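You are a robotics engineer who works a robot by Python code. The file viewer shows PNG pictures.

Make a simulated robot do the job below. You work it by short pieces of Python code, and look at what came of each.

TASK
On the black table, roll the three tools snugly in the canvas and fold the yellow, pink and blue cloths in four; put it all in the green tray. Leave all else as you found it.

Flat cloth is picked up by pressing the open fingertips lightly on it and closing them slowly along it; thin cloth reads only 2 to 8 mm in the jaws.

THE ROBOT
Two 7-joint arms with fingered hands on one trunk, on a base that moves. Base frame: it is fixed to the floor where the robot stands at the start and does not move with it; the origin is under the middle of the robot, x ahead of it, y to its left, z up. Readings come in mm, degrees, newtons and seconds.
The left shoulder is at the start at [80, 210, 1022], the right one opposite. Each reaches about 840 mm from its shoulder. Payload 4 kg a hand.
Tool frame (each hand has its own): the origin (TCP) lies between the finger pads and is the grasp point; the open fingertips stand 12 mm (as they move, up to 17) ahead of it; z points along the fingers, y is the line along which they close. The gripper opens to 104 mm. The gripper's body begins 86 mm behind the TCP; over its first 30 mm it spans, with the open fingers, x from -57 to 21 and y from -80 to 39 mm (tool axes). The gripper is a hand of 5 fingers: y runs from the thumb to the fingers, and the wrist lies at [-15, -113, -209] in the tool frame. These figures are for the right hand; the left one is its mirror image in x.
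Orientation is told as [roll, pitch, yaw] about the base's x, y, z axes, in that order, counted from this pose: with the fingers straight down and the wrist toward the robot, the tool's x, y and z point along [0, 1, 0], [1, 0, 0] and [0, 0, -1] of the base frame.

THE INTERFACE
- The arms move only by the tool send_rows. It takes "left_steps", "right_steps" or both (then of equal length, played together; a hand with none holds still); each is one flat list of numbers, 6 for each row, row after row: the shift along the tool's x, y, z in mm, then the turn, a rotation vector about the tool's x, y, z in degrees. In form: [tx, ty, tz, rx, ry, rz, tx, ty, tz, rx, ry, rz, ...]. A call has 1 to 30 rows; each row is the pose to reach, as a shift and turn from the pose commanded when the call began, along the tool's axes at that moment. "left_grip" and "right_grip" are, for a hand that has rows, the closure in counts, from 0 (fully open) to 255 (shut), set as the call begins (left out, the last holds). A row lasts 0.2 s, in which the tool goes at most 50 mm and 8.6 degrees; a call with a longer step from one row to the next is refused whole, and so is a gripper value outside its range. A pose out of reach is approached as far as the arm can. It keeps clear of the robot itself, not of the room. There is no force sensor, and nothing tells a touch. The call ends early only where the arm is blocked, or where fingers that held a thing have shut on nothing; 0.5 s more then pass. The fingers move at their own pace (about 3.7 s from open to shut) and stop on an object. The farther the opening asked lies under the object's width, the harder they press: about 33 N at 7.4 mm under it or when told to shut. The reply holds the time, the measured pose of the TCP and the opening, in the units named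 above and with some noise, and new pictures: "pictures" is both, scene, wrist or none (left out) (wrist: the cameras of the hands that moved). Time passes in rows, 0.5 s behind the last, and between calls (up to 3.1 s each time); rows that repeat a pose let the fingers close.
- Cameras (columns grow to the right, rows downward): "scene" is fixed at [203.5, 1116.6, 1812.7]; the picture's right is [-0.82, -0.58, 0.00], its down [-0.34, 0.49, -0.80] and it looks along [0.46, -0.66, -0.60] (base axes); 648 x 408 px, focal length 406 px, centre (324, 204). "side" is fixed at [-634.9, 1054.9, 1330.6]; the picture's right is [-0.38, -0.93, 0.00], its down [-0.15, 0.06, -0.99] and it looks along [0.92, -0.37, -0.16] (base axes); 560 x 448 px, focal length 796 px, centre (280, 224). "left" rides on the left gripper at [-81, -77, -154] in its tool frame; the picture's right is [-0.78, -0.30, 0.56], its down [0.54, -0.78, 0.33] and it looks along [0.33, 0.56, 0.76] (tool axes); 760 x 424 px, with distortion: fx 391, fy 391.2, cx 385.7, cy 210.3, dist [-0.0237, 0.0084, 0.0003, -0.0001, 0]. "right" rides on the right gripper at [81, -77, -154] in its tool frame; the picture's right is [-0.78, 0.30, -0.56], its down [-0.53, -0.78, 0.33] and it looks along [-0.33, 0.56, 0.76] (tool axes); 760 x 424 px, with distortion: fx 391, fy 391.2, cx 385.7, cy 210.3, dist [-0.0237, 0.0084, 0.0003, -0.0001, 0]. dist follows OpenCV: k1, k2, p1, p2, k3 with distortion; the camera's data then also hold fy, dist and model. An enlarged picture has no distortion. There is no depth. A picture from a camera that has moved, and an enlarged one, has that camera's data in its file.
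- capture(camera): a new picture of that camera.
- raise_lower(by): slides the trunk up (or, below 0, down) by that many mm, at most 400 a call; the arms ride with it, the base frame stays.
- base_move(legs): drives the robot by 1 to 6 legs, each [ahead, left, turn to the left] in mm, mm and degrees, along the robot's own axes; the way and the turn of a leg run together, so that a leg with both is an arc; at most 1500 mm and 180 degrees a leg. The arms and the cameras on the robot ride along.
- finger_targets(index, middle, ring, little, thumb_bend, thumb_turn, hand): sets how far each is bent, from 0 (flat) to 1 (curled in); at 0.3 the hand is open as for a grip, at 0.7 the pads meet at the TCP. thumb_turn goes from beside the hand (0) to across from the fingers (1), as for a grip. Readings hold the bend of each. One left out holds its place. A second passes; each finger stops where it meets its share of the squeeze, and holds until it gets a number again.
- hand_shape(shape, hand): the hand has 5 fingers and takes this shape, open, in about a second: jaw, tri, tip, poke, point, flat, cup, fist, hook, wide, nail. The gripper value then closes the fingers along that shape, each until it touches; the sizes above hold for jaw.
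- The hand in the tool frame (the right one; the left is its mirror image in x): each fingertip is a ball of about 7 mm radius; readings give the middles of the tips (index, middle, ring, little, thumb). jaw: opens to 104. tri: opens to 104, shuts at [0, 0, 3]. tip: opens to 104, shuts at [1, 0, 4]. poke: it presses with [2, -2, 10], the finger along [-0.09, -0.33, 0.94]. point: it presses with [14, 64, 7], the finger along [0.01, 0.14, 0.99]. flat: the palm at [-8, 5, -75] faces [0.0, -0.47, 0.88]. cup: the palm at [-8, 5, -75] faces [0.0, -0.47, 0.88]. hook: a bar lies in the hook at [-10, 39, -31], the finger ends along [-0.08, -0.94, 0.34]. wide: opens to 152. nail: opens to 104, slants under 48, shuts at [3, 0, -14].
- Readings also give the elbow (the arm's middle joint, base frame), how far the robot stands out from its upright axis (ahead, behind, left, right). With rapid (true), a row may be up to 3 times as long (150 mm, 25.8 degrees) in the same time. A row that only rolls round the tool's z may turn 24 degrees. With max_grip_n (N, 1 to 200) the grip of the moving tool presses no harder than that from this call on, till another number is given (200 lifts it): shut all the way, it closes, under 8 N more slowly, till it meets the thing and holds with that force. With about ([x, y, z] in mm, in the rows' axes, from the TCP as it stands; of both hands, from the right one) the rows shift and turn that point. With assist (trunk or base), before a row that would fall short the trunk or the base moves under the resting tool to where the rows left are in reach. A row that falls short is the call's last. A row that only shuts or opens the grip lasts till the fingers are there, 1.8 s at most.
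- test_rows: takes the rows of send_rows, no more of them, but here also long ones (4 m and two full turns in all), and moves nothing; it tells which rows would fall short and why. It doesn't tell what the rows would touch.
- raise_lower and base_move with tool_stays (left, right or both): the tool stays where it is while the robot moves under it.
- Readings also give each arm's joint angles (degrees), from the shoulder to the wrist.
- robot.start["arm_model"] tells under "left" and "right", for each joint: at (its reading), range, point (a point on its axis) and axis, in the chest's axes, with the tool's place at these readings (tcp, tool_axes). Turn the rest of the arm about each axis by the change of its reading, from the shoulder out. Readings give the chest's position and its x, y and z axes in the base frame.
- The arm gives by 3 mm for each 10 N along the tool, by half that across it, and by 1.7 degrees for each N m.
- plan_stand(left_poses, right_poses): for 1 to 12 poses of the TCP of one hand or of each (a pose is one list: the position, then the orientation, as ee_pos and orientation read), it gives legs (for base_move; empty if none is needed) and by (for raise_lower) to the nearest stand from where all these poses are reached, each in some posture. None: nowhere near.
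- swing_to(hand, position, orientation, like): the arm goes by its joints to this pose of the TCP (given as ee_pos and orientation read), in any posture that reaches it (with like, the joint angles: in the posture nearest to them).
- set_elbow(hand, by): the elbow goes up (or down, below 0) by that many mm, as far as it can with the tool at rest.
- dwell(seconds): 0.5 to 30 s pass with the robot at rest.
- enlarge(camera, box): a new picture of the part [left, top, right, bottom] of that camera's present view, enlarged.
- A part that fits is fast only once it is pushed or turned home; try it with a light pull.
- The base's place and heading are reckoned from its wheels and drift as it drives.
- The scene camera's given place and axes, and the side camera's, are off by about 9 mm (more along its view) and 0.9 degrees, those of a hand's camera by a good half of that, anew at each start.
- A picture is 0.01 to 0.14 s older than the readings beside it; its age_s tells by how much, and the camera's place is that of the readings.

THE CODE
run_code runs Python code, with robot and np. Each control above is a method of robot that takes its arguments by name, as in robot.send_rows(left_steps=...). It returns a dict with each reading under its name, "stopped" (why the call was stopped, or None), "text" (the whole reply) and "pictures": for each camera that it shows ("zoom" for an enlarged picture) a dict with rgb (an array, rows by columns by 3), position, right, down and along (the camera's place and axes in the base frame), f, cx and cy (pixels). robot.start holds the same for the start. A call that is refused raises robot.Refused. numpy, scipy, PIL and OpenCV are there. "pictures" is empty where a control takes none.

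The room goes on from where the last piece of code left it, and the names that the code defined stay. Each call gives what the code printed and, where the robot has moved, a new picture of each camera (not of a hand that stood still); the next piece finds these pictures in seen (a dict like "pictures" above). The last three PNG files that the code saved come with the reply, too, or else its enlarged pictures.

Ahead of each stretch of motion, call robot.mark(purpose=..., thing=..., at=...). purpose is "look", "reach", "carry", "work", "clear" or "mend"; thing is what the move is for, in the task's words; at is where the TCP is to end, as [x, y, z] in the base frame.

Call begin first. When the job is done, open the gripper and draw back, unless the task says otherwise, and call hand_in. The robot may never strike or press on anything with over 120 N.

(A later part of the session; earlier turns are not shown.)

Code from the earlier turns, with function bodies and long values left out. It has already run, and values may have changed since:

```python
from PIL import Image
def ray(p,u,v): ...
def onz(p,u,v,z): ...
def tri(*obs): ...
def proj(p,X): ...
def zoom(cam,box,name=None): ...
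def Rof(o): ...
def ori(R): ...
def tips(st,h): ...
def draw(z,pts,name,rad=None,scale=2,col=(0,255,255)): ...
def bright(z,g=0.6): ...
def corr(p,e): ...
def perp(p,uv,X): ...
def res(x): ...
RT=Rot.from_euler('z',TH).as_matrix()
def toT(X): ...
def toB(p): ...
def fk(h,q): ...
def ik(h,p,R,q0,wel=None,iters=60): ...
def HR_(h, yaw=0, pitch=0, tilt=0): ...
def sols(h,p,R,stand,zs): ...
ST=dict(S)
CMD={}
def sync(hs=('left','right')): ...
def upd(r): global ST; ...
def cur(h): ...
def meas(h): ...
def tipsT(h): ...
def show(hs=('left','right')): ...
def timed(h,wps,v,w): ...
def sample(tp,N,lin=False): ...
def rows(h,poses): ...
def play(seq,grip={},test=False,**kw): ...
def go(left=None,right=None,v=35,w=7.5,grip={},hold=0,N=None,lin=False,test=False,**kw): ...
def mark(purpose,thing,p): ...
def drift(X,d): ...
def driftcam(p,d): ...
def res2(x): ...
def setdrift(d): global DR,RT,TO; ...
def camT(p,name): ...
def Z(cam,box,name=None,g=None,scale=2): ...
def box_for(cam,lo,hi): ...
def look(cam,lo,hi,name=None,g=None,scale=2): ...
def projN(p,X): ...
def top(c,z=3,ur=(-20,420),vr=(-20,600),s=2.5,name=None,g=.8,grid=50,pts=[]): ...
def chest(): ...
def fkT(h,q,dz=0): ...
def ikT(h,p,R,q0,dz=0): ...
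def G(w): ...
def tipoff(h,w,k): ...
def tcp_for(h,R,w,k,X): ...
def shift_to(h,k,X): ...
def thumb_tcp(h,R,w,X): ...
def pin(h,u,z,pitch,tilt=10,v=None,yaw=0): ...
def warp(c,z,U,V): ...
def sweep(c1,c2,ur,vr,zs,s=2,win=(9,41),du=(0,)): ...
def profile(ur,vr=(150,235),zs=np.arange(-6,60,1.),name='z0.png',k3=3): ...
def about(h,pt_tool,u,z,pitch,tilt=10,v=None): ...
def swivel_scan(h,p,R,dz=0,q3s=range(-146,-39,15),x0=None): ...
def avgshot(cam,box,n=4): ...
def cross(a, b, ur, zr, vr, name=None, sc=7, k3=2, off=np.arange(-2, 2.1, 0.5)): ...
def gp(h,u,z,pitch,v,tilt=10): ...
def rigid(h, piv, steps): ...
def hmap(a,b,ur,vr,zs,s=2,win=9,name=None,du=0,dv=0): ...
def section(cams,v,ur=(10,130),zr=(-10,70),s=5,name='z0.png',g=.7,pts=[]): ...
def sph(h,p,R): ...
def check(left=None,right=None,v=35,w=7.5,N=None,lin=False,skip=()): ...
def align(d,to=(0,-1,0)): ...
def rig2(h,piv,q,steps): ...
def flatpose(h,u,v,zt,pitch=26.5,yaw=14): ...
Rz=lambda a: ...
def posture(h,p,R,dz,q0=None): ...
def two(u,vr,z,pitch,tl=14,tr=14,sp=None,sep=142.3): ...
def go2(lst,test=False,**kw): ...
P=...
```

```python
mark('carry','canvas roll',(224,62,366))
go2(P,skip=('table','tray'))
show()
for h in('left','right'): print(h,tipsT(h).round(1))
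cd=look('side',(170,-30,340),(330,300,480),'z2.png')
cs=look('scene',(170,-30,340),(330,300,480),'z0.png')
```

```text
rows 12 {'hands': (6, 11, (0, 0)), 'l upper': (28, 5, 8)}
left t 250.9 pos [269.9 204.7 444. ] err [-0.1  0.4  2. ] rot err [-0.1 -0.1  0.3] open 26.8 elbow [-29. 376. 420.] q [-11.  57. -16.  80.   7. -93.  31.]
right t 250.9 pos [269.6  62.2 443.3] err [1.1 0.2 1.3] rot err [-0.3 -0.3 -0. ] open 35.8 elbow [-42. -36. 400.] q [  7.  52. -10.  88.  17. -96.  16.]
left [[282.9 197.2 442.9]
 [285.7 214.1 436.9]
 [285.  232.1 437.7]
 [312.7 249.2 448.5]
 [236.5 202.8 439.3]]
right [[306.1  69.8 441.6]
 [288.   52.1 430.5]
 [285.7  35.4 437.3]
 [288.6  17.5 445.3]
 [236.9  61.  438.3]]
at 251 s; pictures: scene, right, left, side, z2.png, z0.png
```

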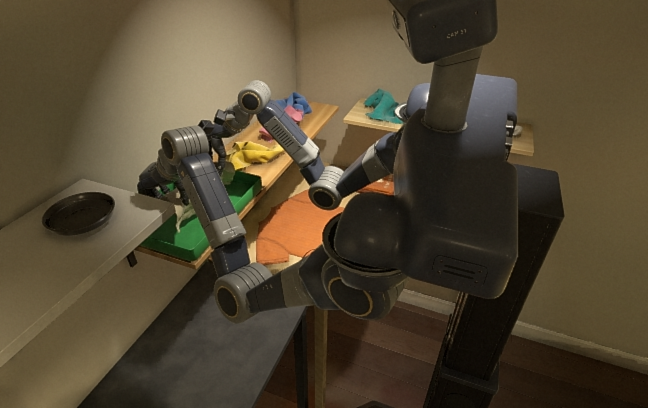

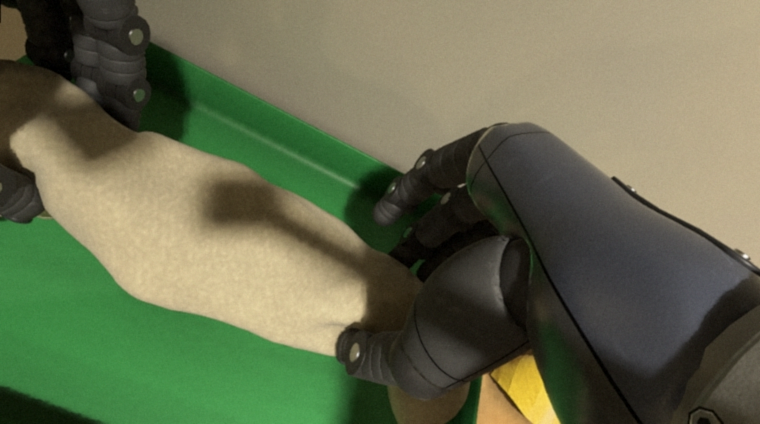

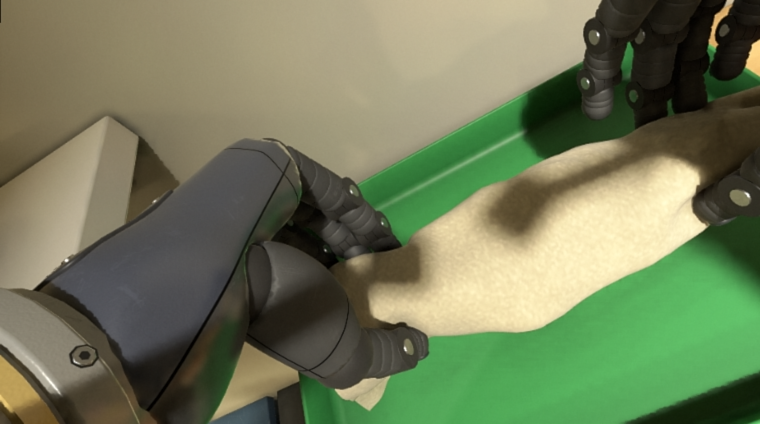

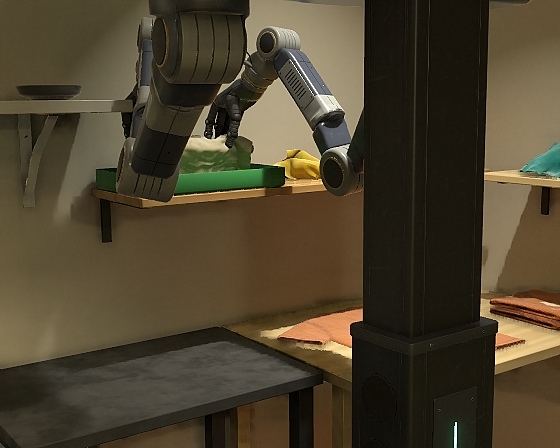

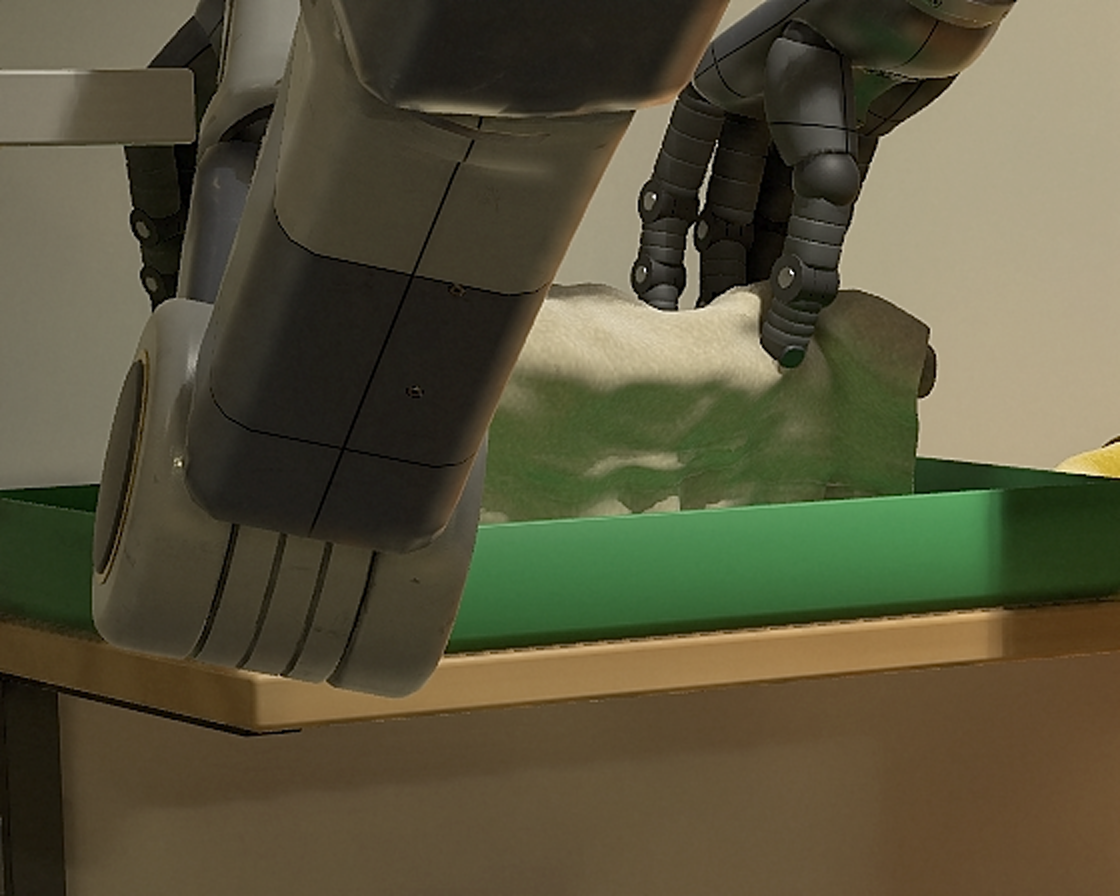

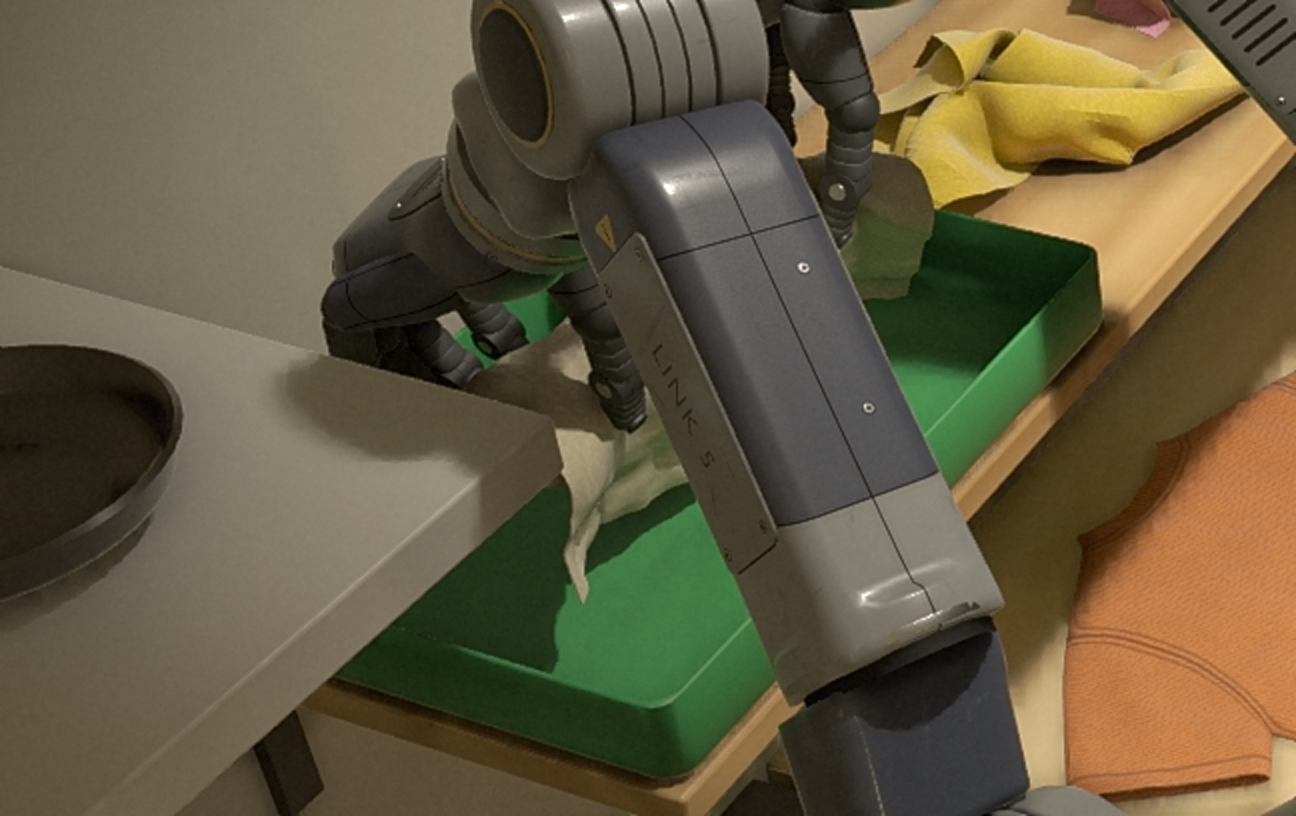

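```python
cl=camT(robot.capture(camera='left')['pictures']['left'],'left'); cr=camT(robot.capture(camera='right')['pictures']['right'],'right')
def onu(c,x,y,u):
    o,d=ray(c,x,y);return o+d*(u-o[0])/d[0]
def onv(c,x,y,v):
    o,d=ray(c,x,y);return o+d*(v-o[1])/d[1]
print('right end',tri((cs,934/2,207/2),(cd,922/2,385/2)))
print('tail R corner',onu(cs,908/2,296/2,243),onu(cd,912/2,490/2,243))
print('tail L corner',tri((cs,585/2,603/2),(cl,371,410)))
# back wall: rim line and floor line in the hand cameras
for c,pts in((cl,[(440,148),(540,93)]),(cr,[(250,92),(350,146)])):
    print('rim',[onu(c,x,y,383).round(1) for x,y in pts])
for c,pts in((cl,[(440,178),(540,122)]),(cr,[(250,127),(340,177)])):
    print('floor',[onu(c,x,y,381).round(1) for x,y in pts])
a=top(cl,z=352,ur=(130,410),vr=(-60,320),s=1.6,grid=20); b=top(cr,z=352,ur=(130,410),vr=(-60,320),s=1.6,grid=20)
a2=top(cl,z=390,ur=(130,410),vr=(-60,320),s=1.6,grid=20); b2=top(cr,z=390,ur=(130,410),vr=(-60,320),s=1.6,grid=20)
Image.fromarray(np.vstack([np.hstack([a,b]),np.hstack([a2,b2])])).save('z0.png')
```

```text
right end (array([219.9,  14. , 421.1]), [2.6, 2.6])
tail R corner [243.    6.9 366.5] [243.    6.  381.8]
tail L corner (array([228.4, 252.9, 385.4]), [0.9, 0.9])
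rim [array([383. , 148.3, 383.9]), array([383. ,  66.1, 385.4])]
rim [array([383. , 181. , 395.4]), array([383. , 102. , 393.2])]
floor [array([381. , 159. , 353.1]), array([381. ,  69.9, 357.6])]
floor [array([381. , 176.4, 363.2]), array([381. ,  98.3, 358. ])]
at 251 s; pictures: z0.png
```

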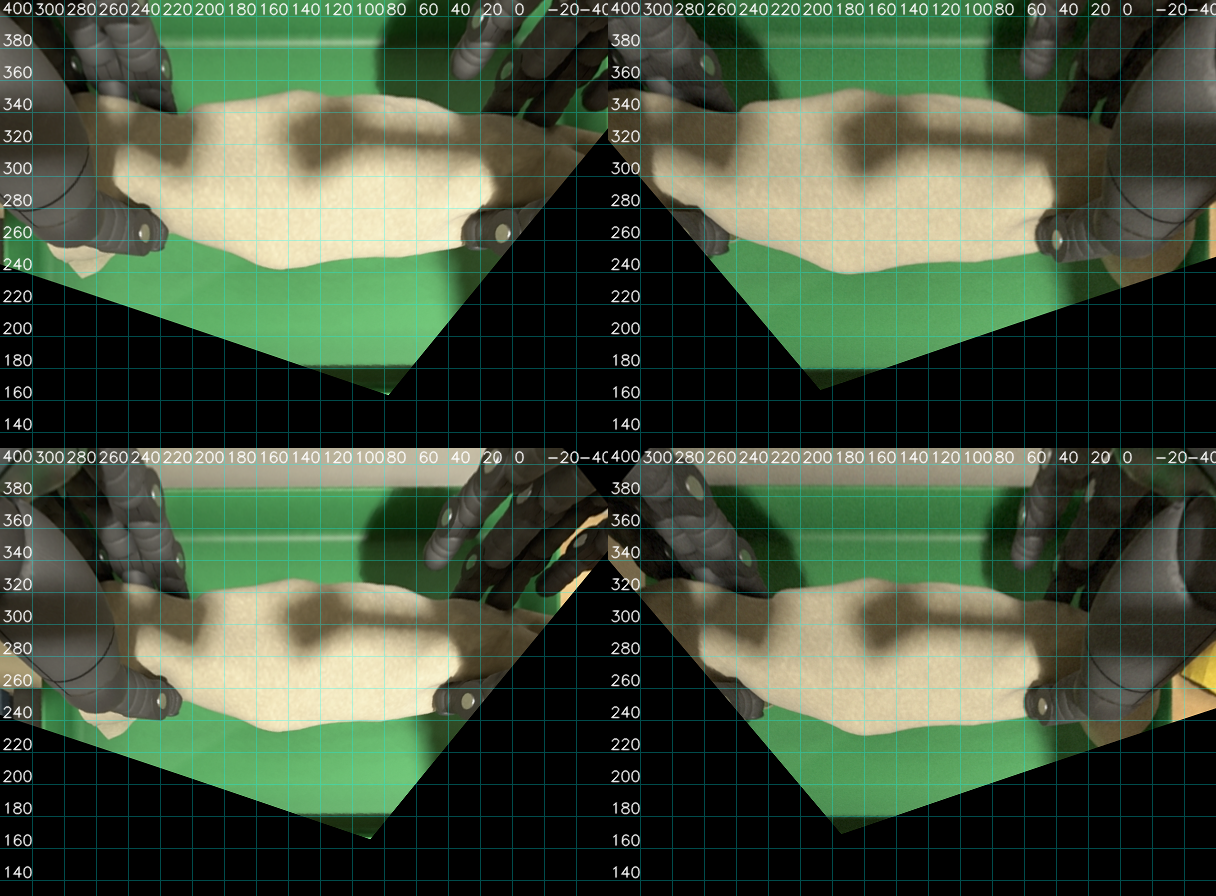

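```python
P=[two(271,62,425,3,12,sp=10),two(255,62,404,2,12,sp=12),two(237,62,384,1,12,sp=12),two(231,62,371,1,12,sp=7)]
mark('carry','canvas roll',(230,62,371))
go2(P,skip=('table','tray','shelf'))
show()
for h in('left','right'): print(h,tipsT(h).round(1))
cd=look('side',(170,-30,340),(330,300,480),'z2.png')
cs=look('scene',(170,-30,340),(330,300,420),'z0.png')
```

```text
rows 9 {'hands': (6, 8, (0, 0)), 'l upper': (16, 5, 4)}
left t 253.2 pos [230.4 205.7 373.3] err [-0.6  1.4  2.3] rot err [-0.2 -0.1  0.4] open 26.0 elbow [-76. 386. 371.] q [-10.  43. -17.  88.   4. -90.  32.]
right t 253.2 pos [231.5  61.  376.2] err [ 2.  -1.   5.2] rot err [-0.3 -0.9 -0.2] open 36.0 elbow [-94. -33. 354.] q [  8.  38. -11.  96.  15. -92.  15.]
left [[244.  198.7 370.8]
 [245.9 215.2 365.6]
 [244.  232.8 366.5]
 [273.3 250.3 376.2]
 [196.9 203.8 369.8]]
right [[268.1  68.5 373.6]
 [249.5  50.9 362.9]
 [248.2  34.  370.1]
 [250.4  16.3 377.8]
 [198.5  62.1 372.1]]
at 254 s; pictures: scene, right, left, side, z2.png, z0.png
```

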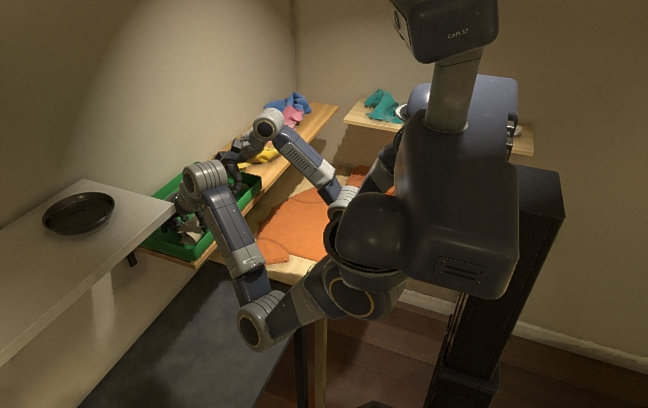

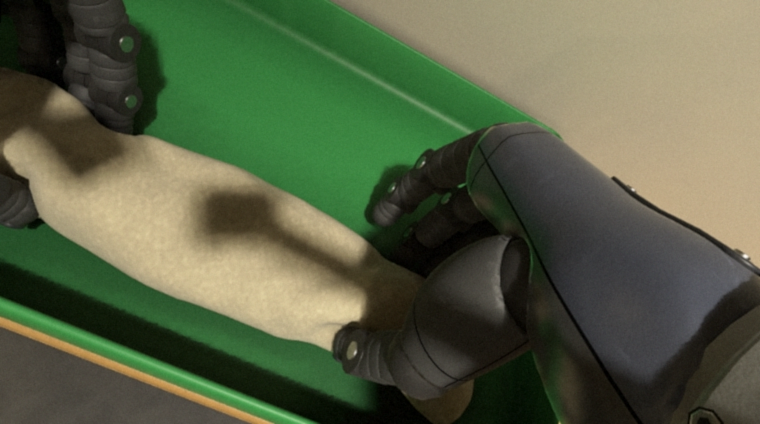

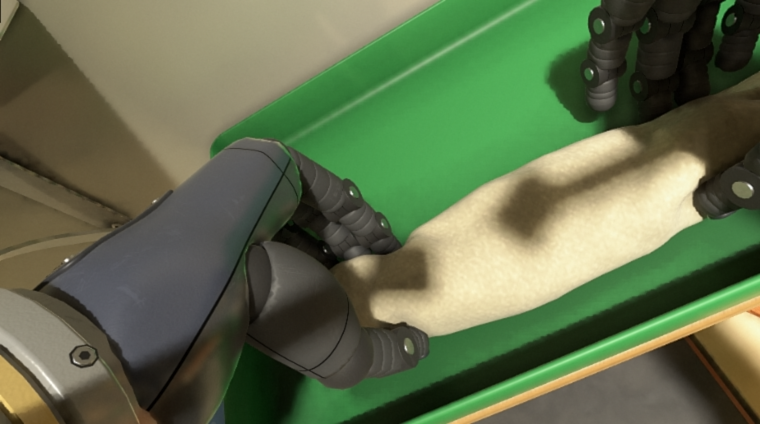

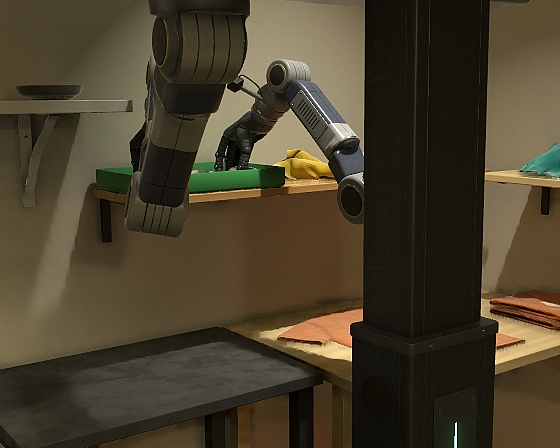

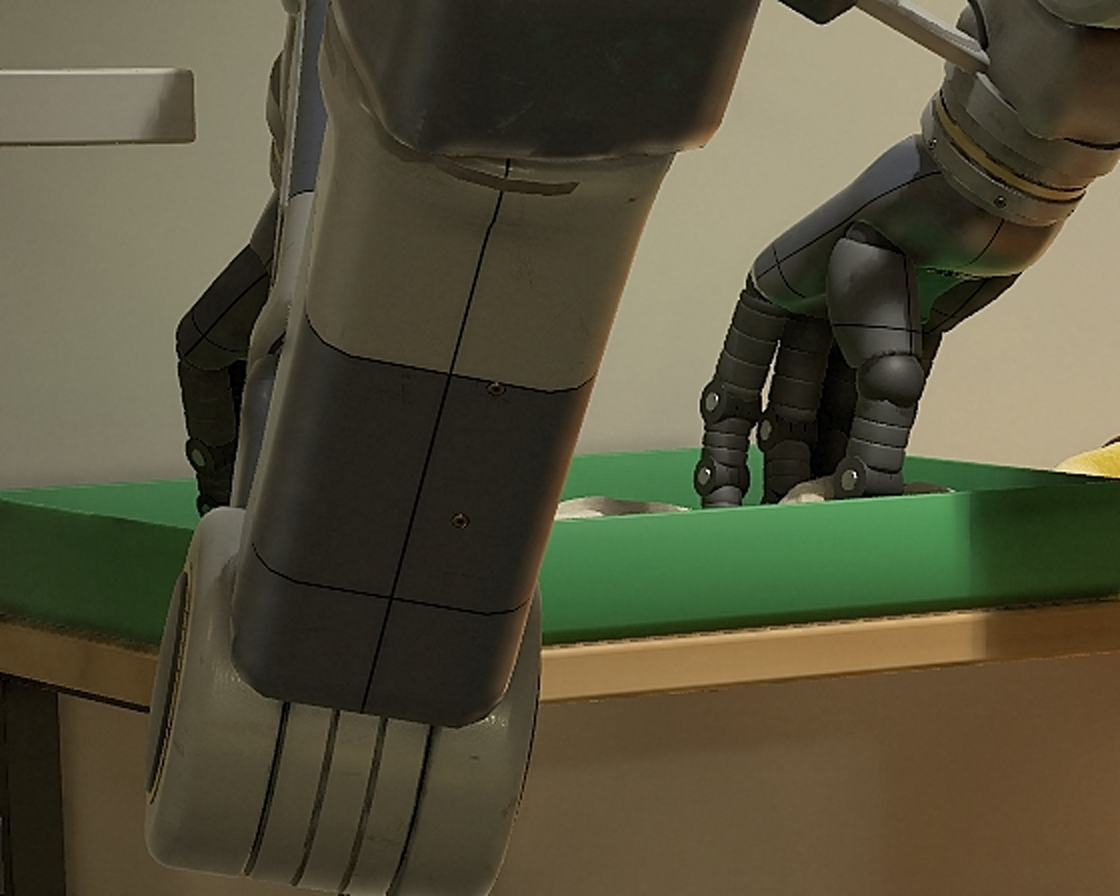

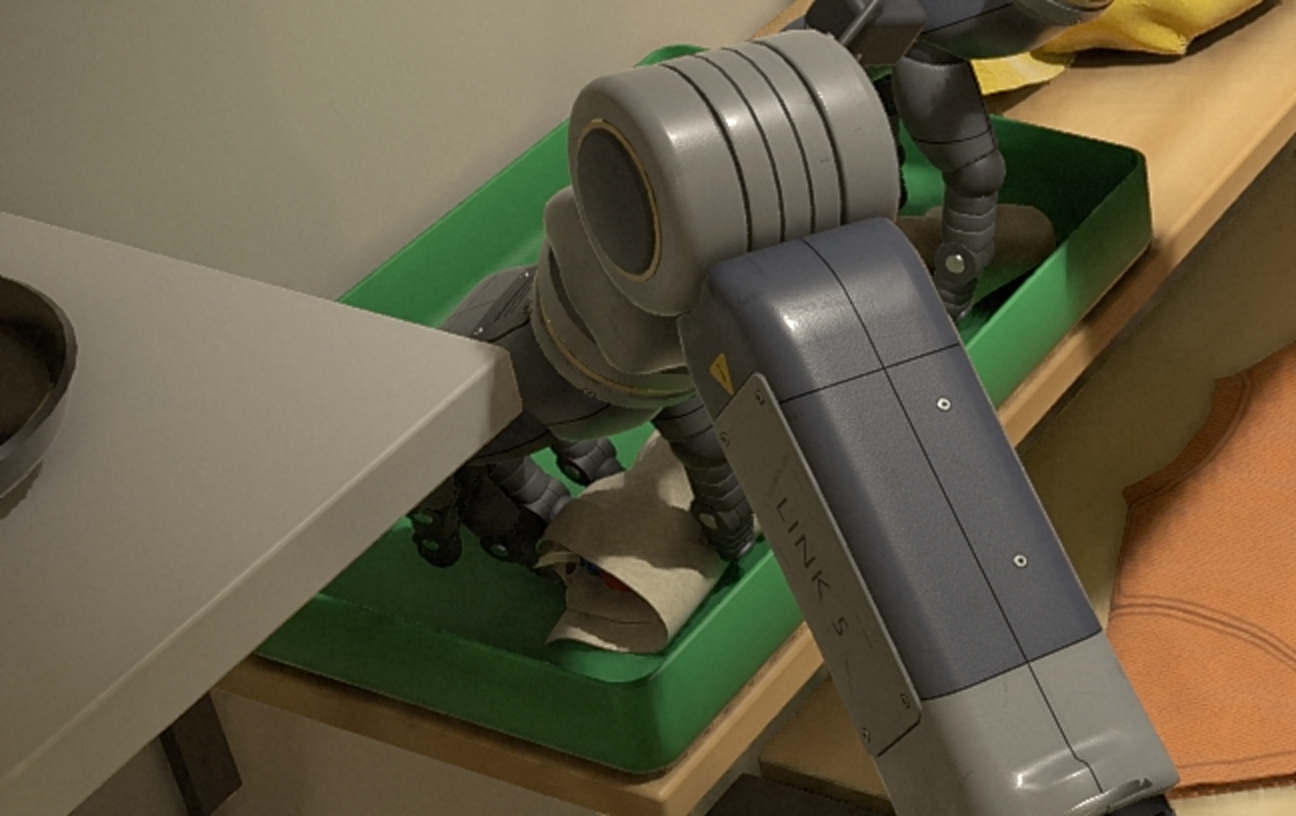

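```python
P=[two(232,62,374,1,12,sp=1.0),two(235,62,377,1,12,sp=1.5),two(236,62,410,2,12,sp=14)]
L=[x['left'] for x in P]+[(np.array([215.,200,455]),HR_('left',0,10,10),25),(np.array([170.,195,470]),HR_('left',0,18,8),25)]
R=[x['right'] for x in P]+[(np.array([232.,35,455]),HR_('right',0,6,12),25),(np.array([225.,-100,480]),HR_('right',-5,10,8),40)]
# same timing for the release, then each on its own way
n1=9
mark('clear','canvas roll',(236,62,410))
seq={}
for h,w in(('left',L),('right',R)):
    s1=sample(timed(h,w[:3],35,7.5),n1)
    seq[h]=s1
saved=dict(CMD)
for h in seq: CMD[h]=(toB(seq[h][-1][0]),RT@seq[h][-1][1])
check(left=L[3:],right=R[3:],N=6,skip=('table',))
s2={h:sample(timed(h,w[3:],35,7.5),6) for h,w in(('left',L),('right',R))}
CMD.update(saved)
seq={h:seq[h]+s2[h] for h in seq}
play(seq,test=True)
play(seq,grip={'left':G(66),'right':G(66)},max_grip_n=25)
show()
cs=look('scene',(150,-40,340),(390,300,400),'z0.png')
cy=look('scene',(150,-310,340),(400,-60,420),'z1.png')
```

```text
rows 6 {'hands': (8, 0, (0, 0)), 'l tray': (37, 0, 12), 'l upper': (30, 0, 5), 'r tray': (42, 0, 12)}
every row is in reach
left fingertips at the last pose, as now bent (base frame): [[852.0, 633.0, 1272.0], [851.0, 650.0, 1270.0], [846.0, 666.0, 1271.0], [865.0, 688.0, 1290.0], [808.0, 627.0, 1258.0]]
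right fingertips at the last pose, as now bent (base frame): [[997.0, 375.0, 1284.0], [983.0, 354.0, 1272.0], [984.0, 338.0, 1281.0], [986.0, 322.0, 1291.0], [931.0, 358.0, 1273.0]]
left t 258.5 pos [169.1 194.9 471.7] err [-0.9 -0.1  1.7] rot err [ 0.1 -0.1 -0.2] open 67.6 elbow [-74. 377. 373.] q [ -14.   44.  -25.  109.   -9. -101.   35.]
right t 258.5 pos [ 225.6 -100.2  481.7] err [ 0.6 -0.2  1.7] rot err [0.  0.1 0.3] open 67.0 elbow [-60. -94. 398.] q [  24.   51.   -4.   98.   20. -103.    0.]
at 259 s; pictures: scene, right, left, side, z0.png, z1.png
```

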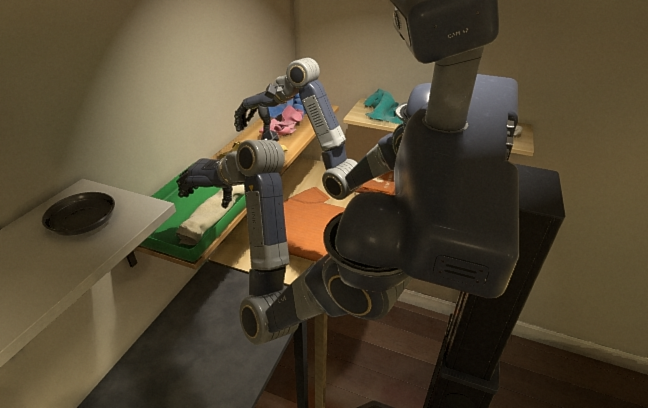

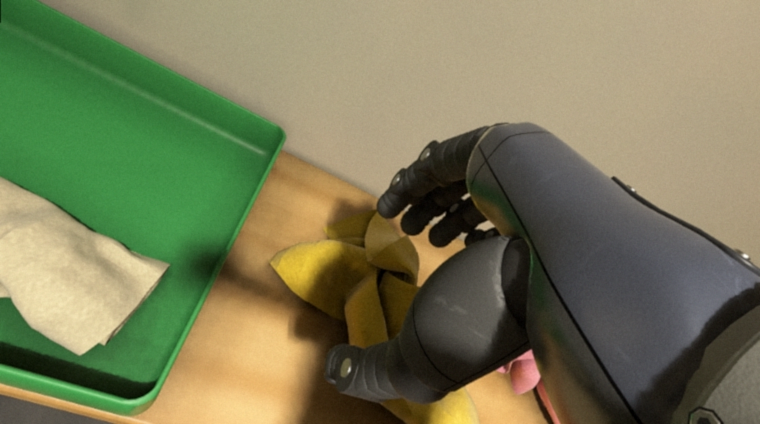

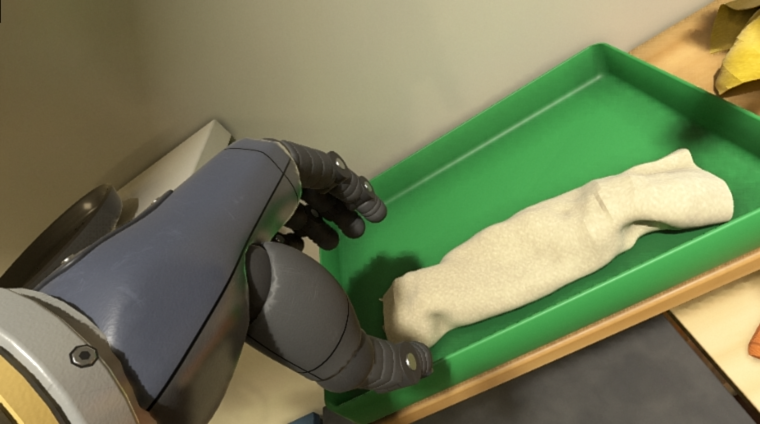

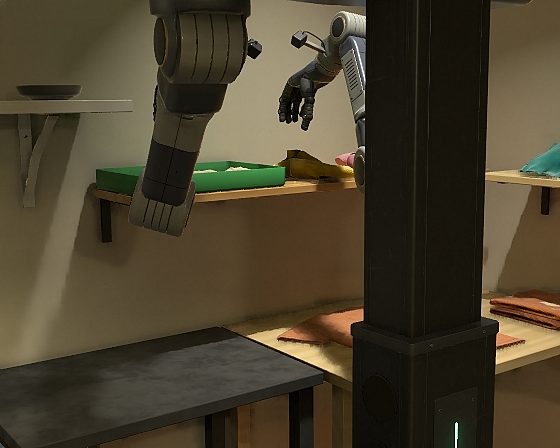

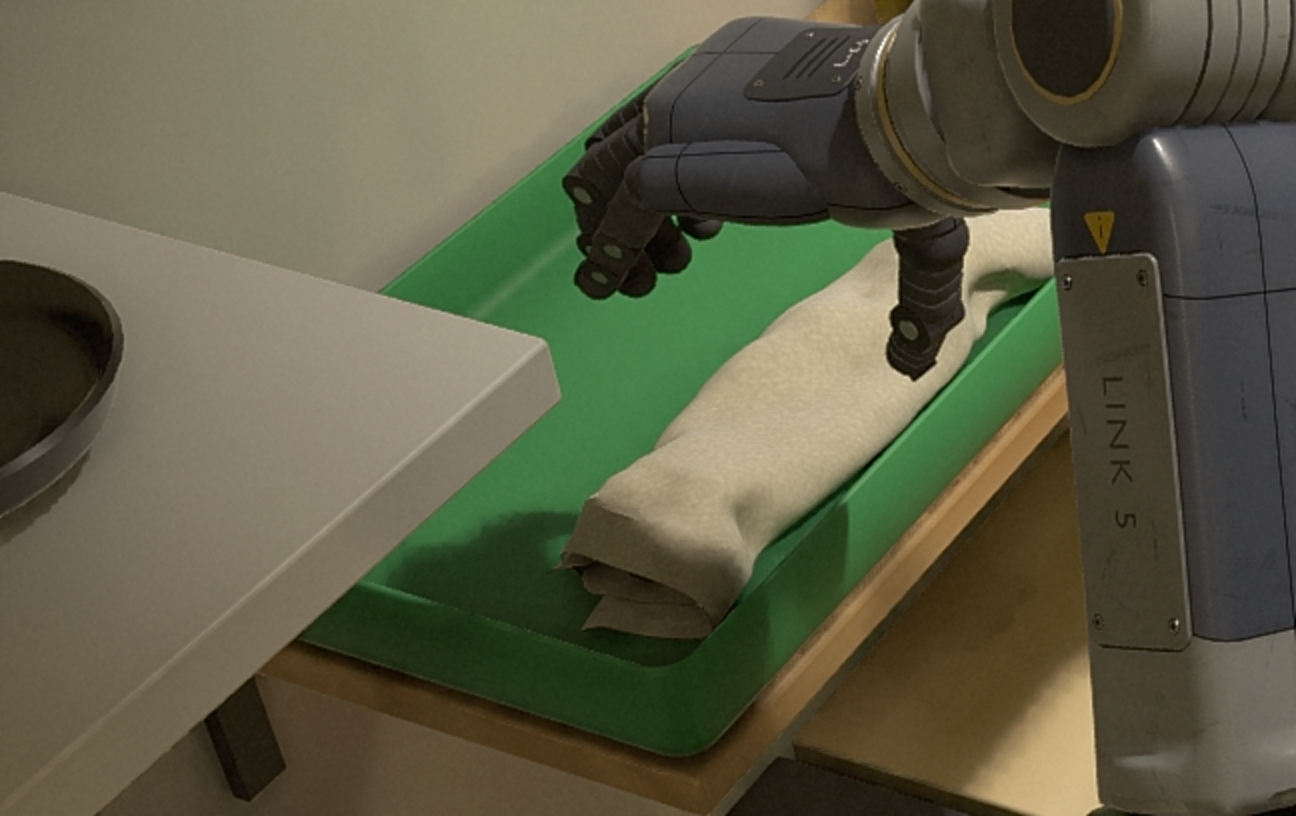

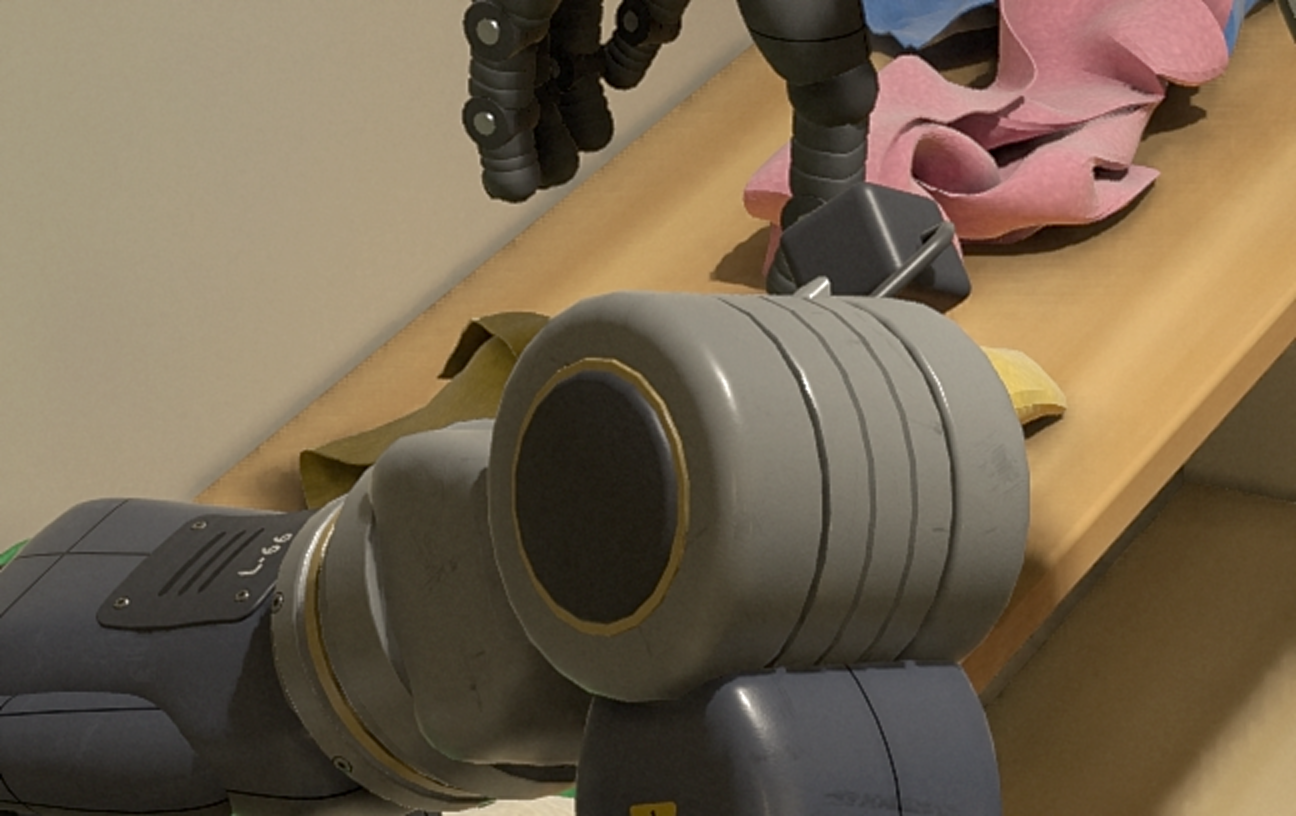

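```python
cl=camT(robot.capture(camera='left')['pictures']['left'],'left'); cr=camT(robot.capture(camera='right')['pictures']['right'],'right')
a=top(cl,z=366,ur=(150,400),vr=(-50,310),s=3,grid=20,name='z0.png')
yr=Z('right',(240,170,520,424),'z1.png',g=.65)
yd=look('side',(170,-300,345),(380,-70,420),'z2.png',g=.65)
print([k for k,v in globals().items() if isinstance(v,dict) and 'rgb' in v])
import glob;print(glob.glob('*.png'))
```

```text
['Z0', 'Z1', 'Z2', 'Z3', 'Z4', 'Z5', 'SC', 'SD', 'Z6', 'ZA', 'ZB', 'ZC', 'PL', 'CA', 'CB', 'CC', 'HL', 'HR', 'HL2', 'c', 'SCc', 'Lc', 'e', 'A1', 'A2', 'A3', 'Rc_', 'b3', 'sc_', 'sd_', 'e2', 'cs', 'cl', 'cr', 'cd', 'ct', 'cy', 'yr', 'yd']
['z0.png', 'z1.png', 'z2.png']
at 259 s; pictures: z0.png, z1.png, z2.png
```

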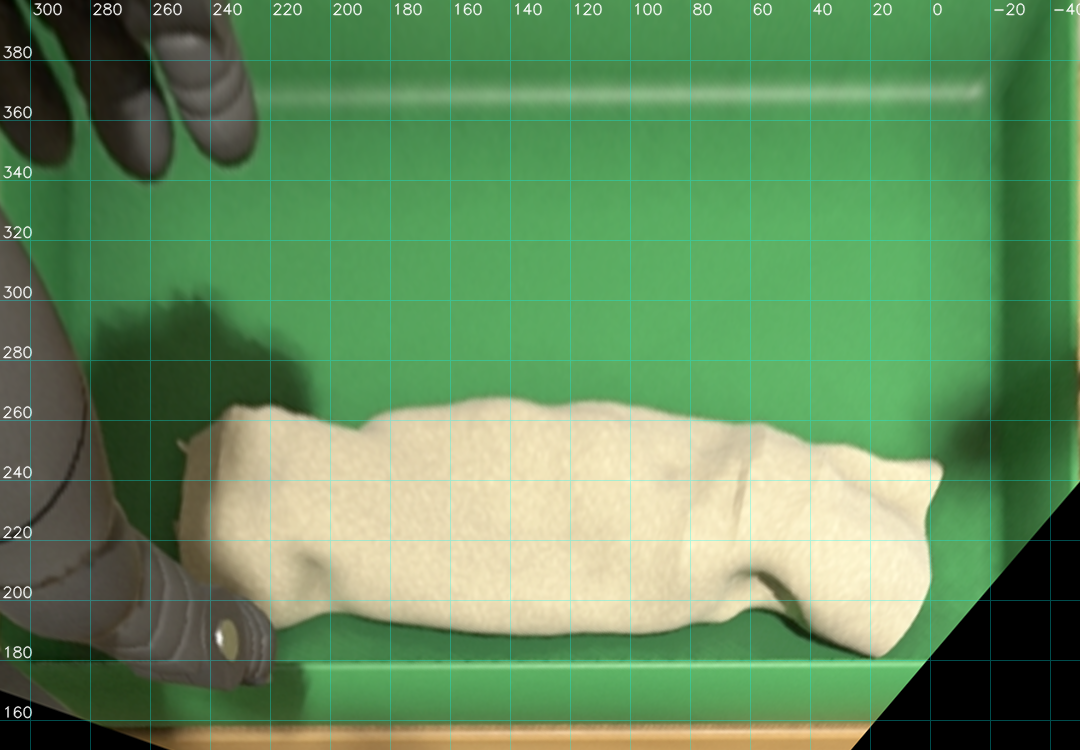

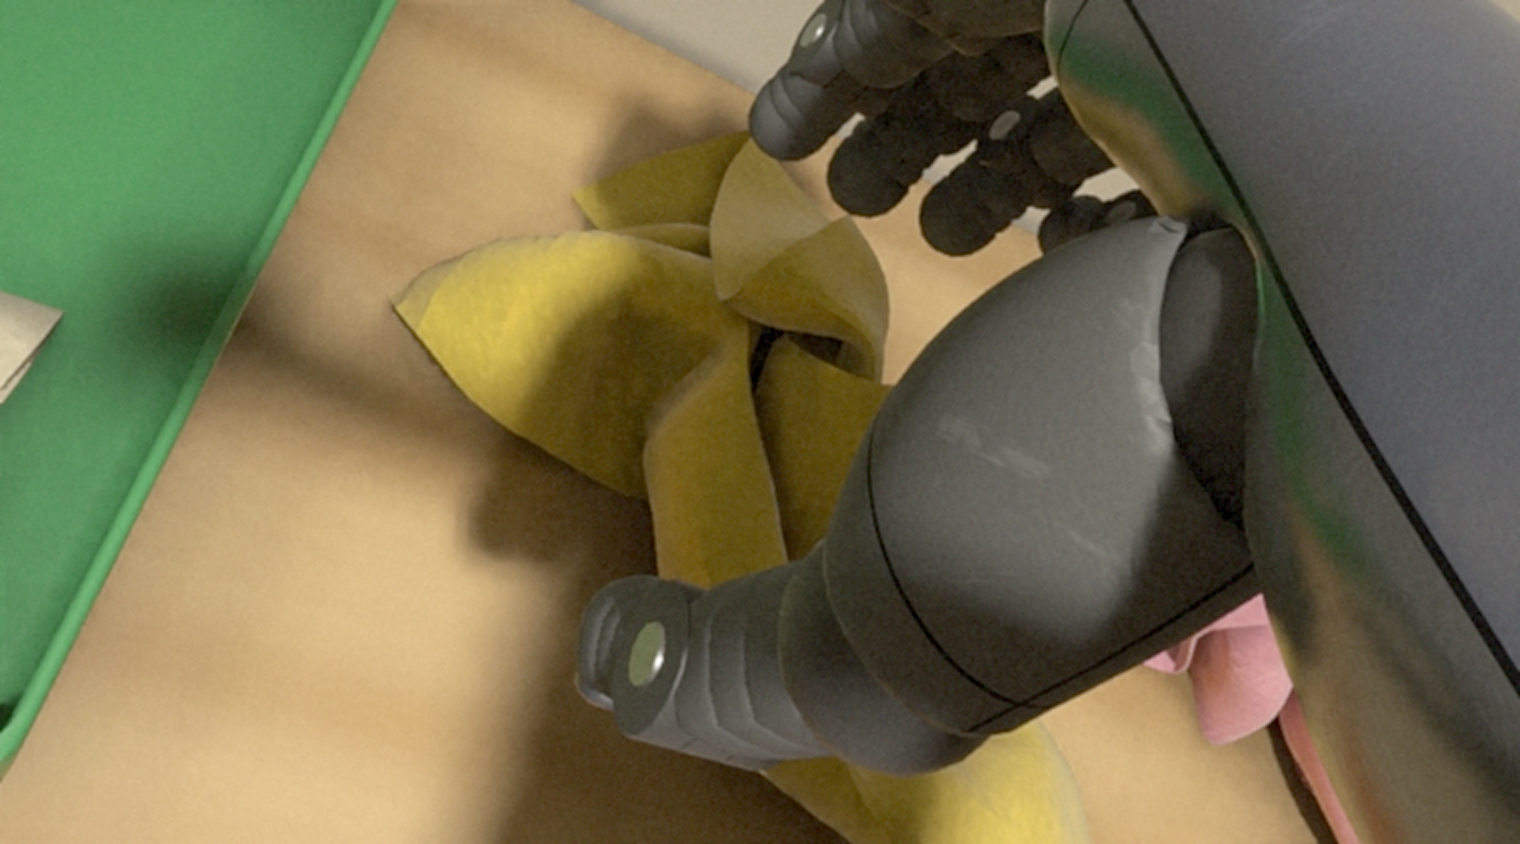

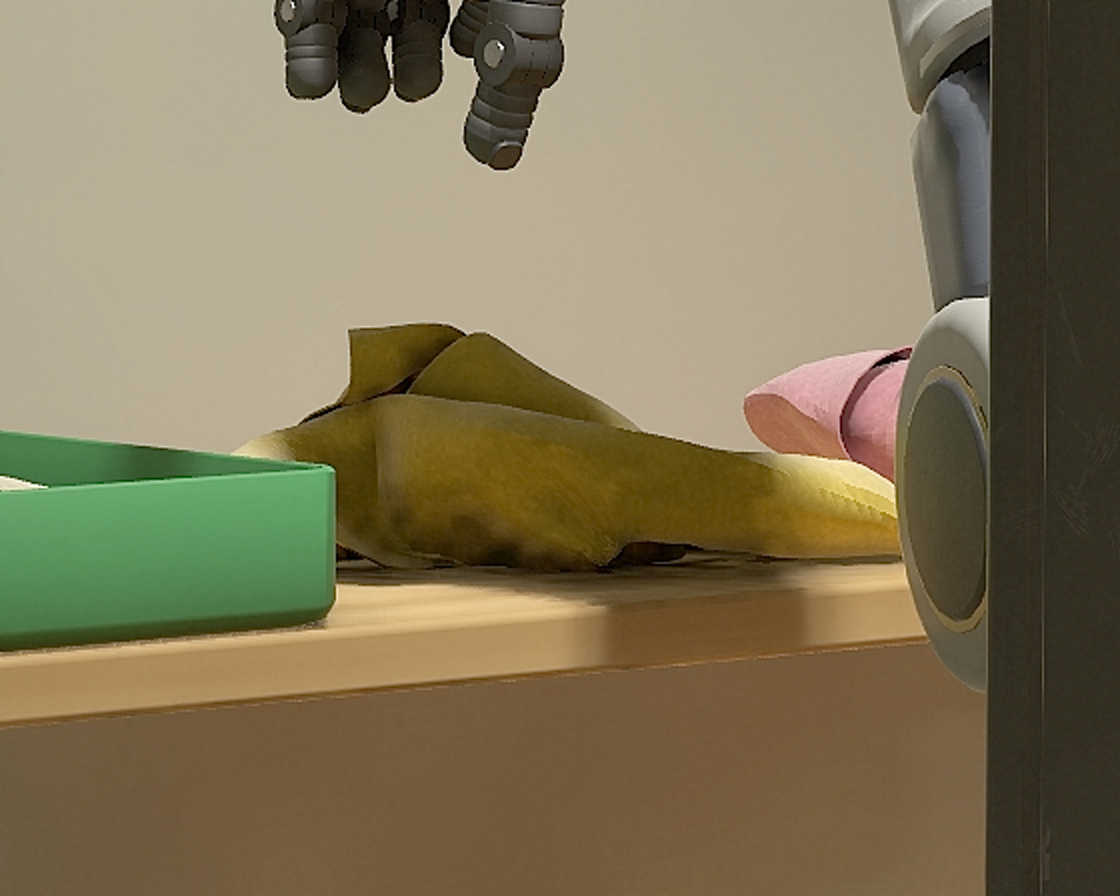

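```python
cd=look('side',(170,-30,340),(330,300,420))
print(cl['position'],cr['position'])
section([cl,cr,cs,cd],130,ur=(160,280),zr=(345,405),s=5,name='z0.png')
section([cl,cr,cs,cd],60,ur=(160,280),zr=(345,405),s=5,name='z1.png')
zl=Z('left',(370,120,760,370),'z2.png')
```

```text
[ 39.4 134.3 607.8] [126.6 -37.5 627.8]
at 259 s; pictures: z0.png, z1.png, z2.png
```

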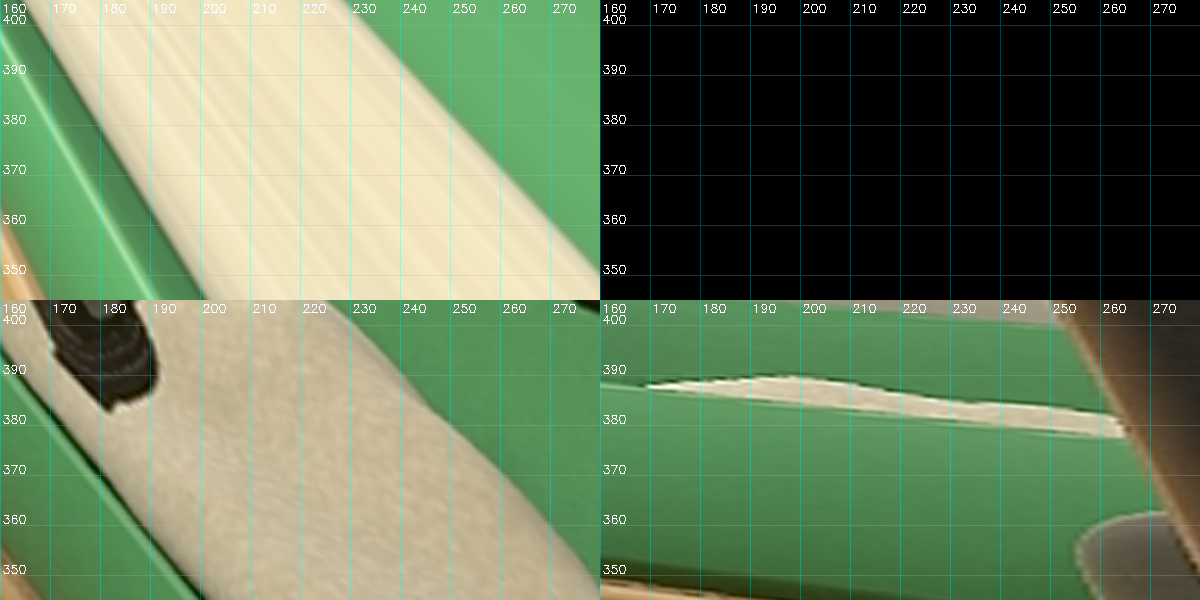

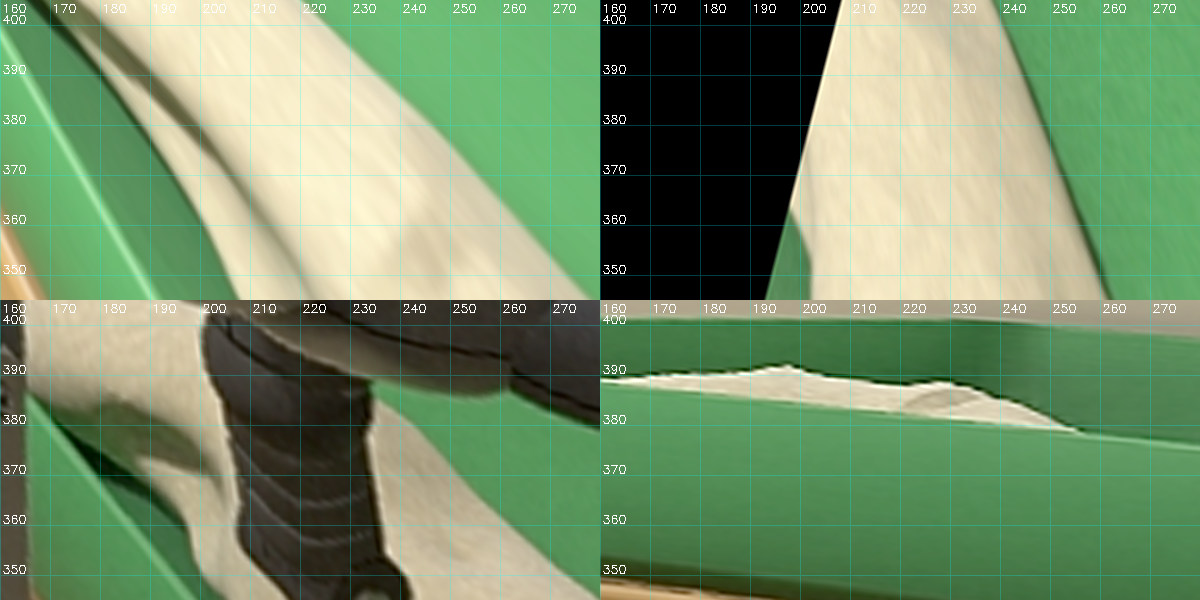

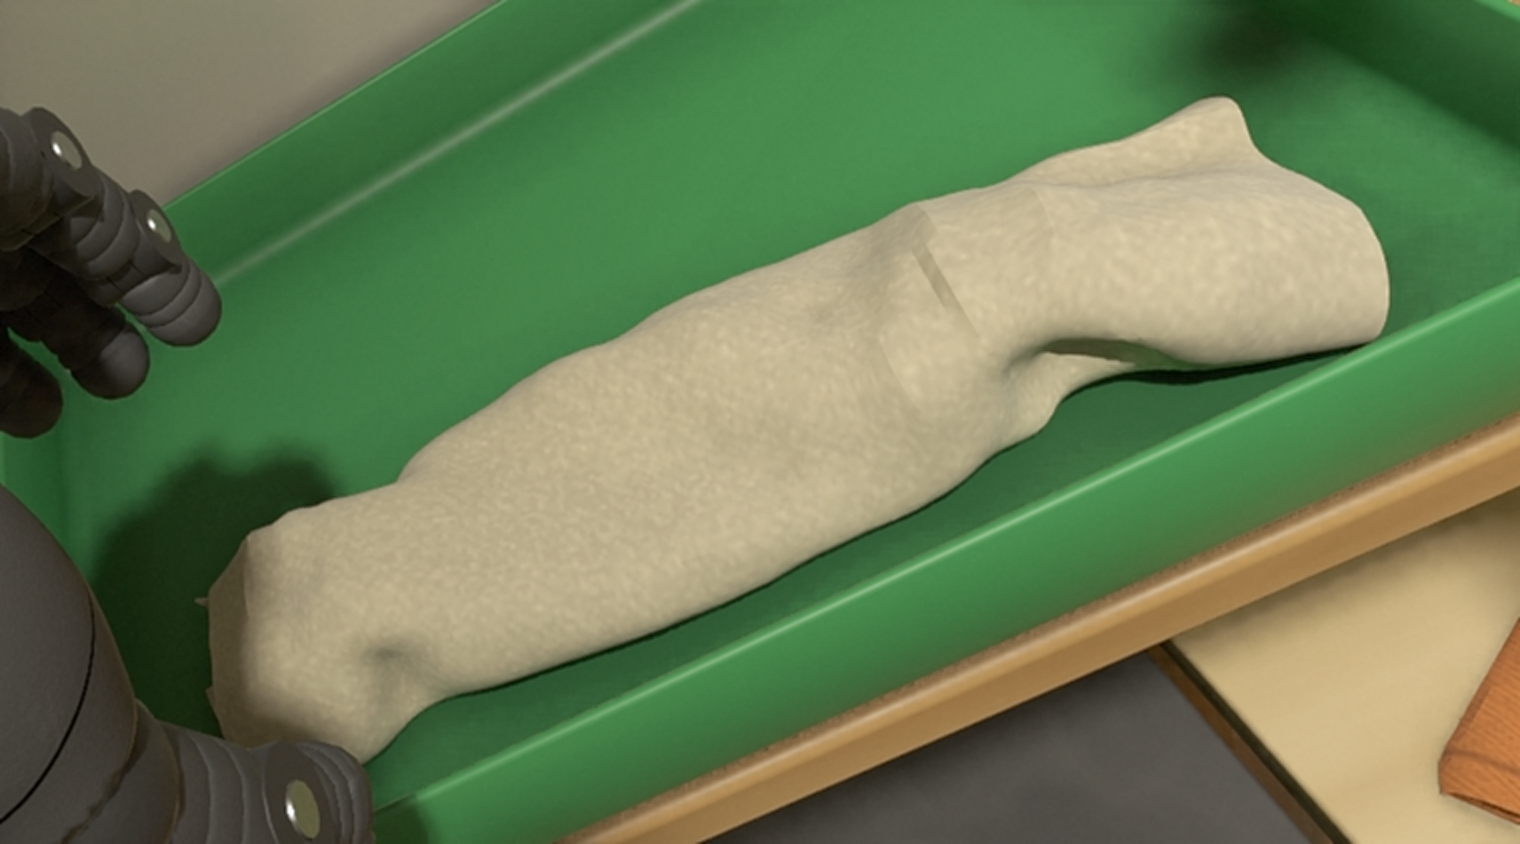

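```python
mark('work','canvas roll',(180,117,365))
r=upd(robot.finger_targets(thumb_bend=0.05,hand='left'))
print(ST['left_bend'],ST['left_fingertips'])
RL=HR_('left',0,5,7)
W=[(np.array([215.,140,440]),HR_('left',0,9,7),30),(np.array([234.,119,400]),RL,22),(np.array([234.,117,368]),RL,12)]
check(left=W,skip=('table','tray','shelf'))
T=np.array(ST['left_fingertips'])
print('tips at the bottom',(W[-1][0]+T@RL.T).round(1))
go(left=W,test=True)
```

```text
[0.44, 0.44, 0.44, 0.44, 0.01, 1.0] [[-6.1, 40.7, 3.6], [10.7, 40.7, 4.2], [26.1, 40.4, 0.1], [42.8, 43.2, -11.4], [5.5, -74.7, -6.1]]
rows 8 {}
tips at the bottom [[274.8 110.5 368.7]
 [275.  127.1 366.1]
 [274.5 142.9 368.3]
 [276.5 160.9 377.8]
 [159.1 123.2 366.9]]
every row is in reach
left fingertips at the last pose, as now bent (base frame): [[960.0, 579.0, 1170.0], [956.0, 595.0, 1168.0], [952.0, 611.0, 1170.0], [949.0, 628.0, 1180.0], [844.0, 563.0, 1168.0]]
at 259 s; pictures: scene, left, side
```

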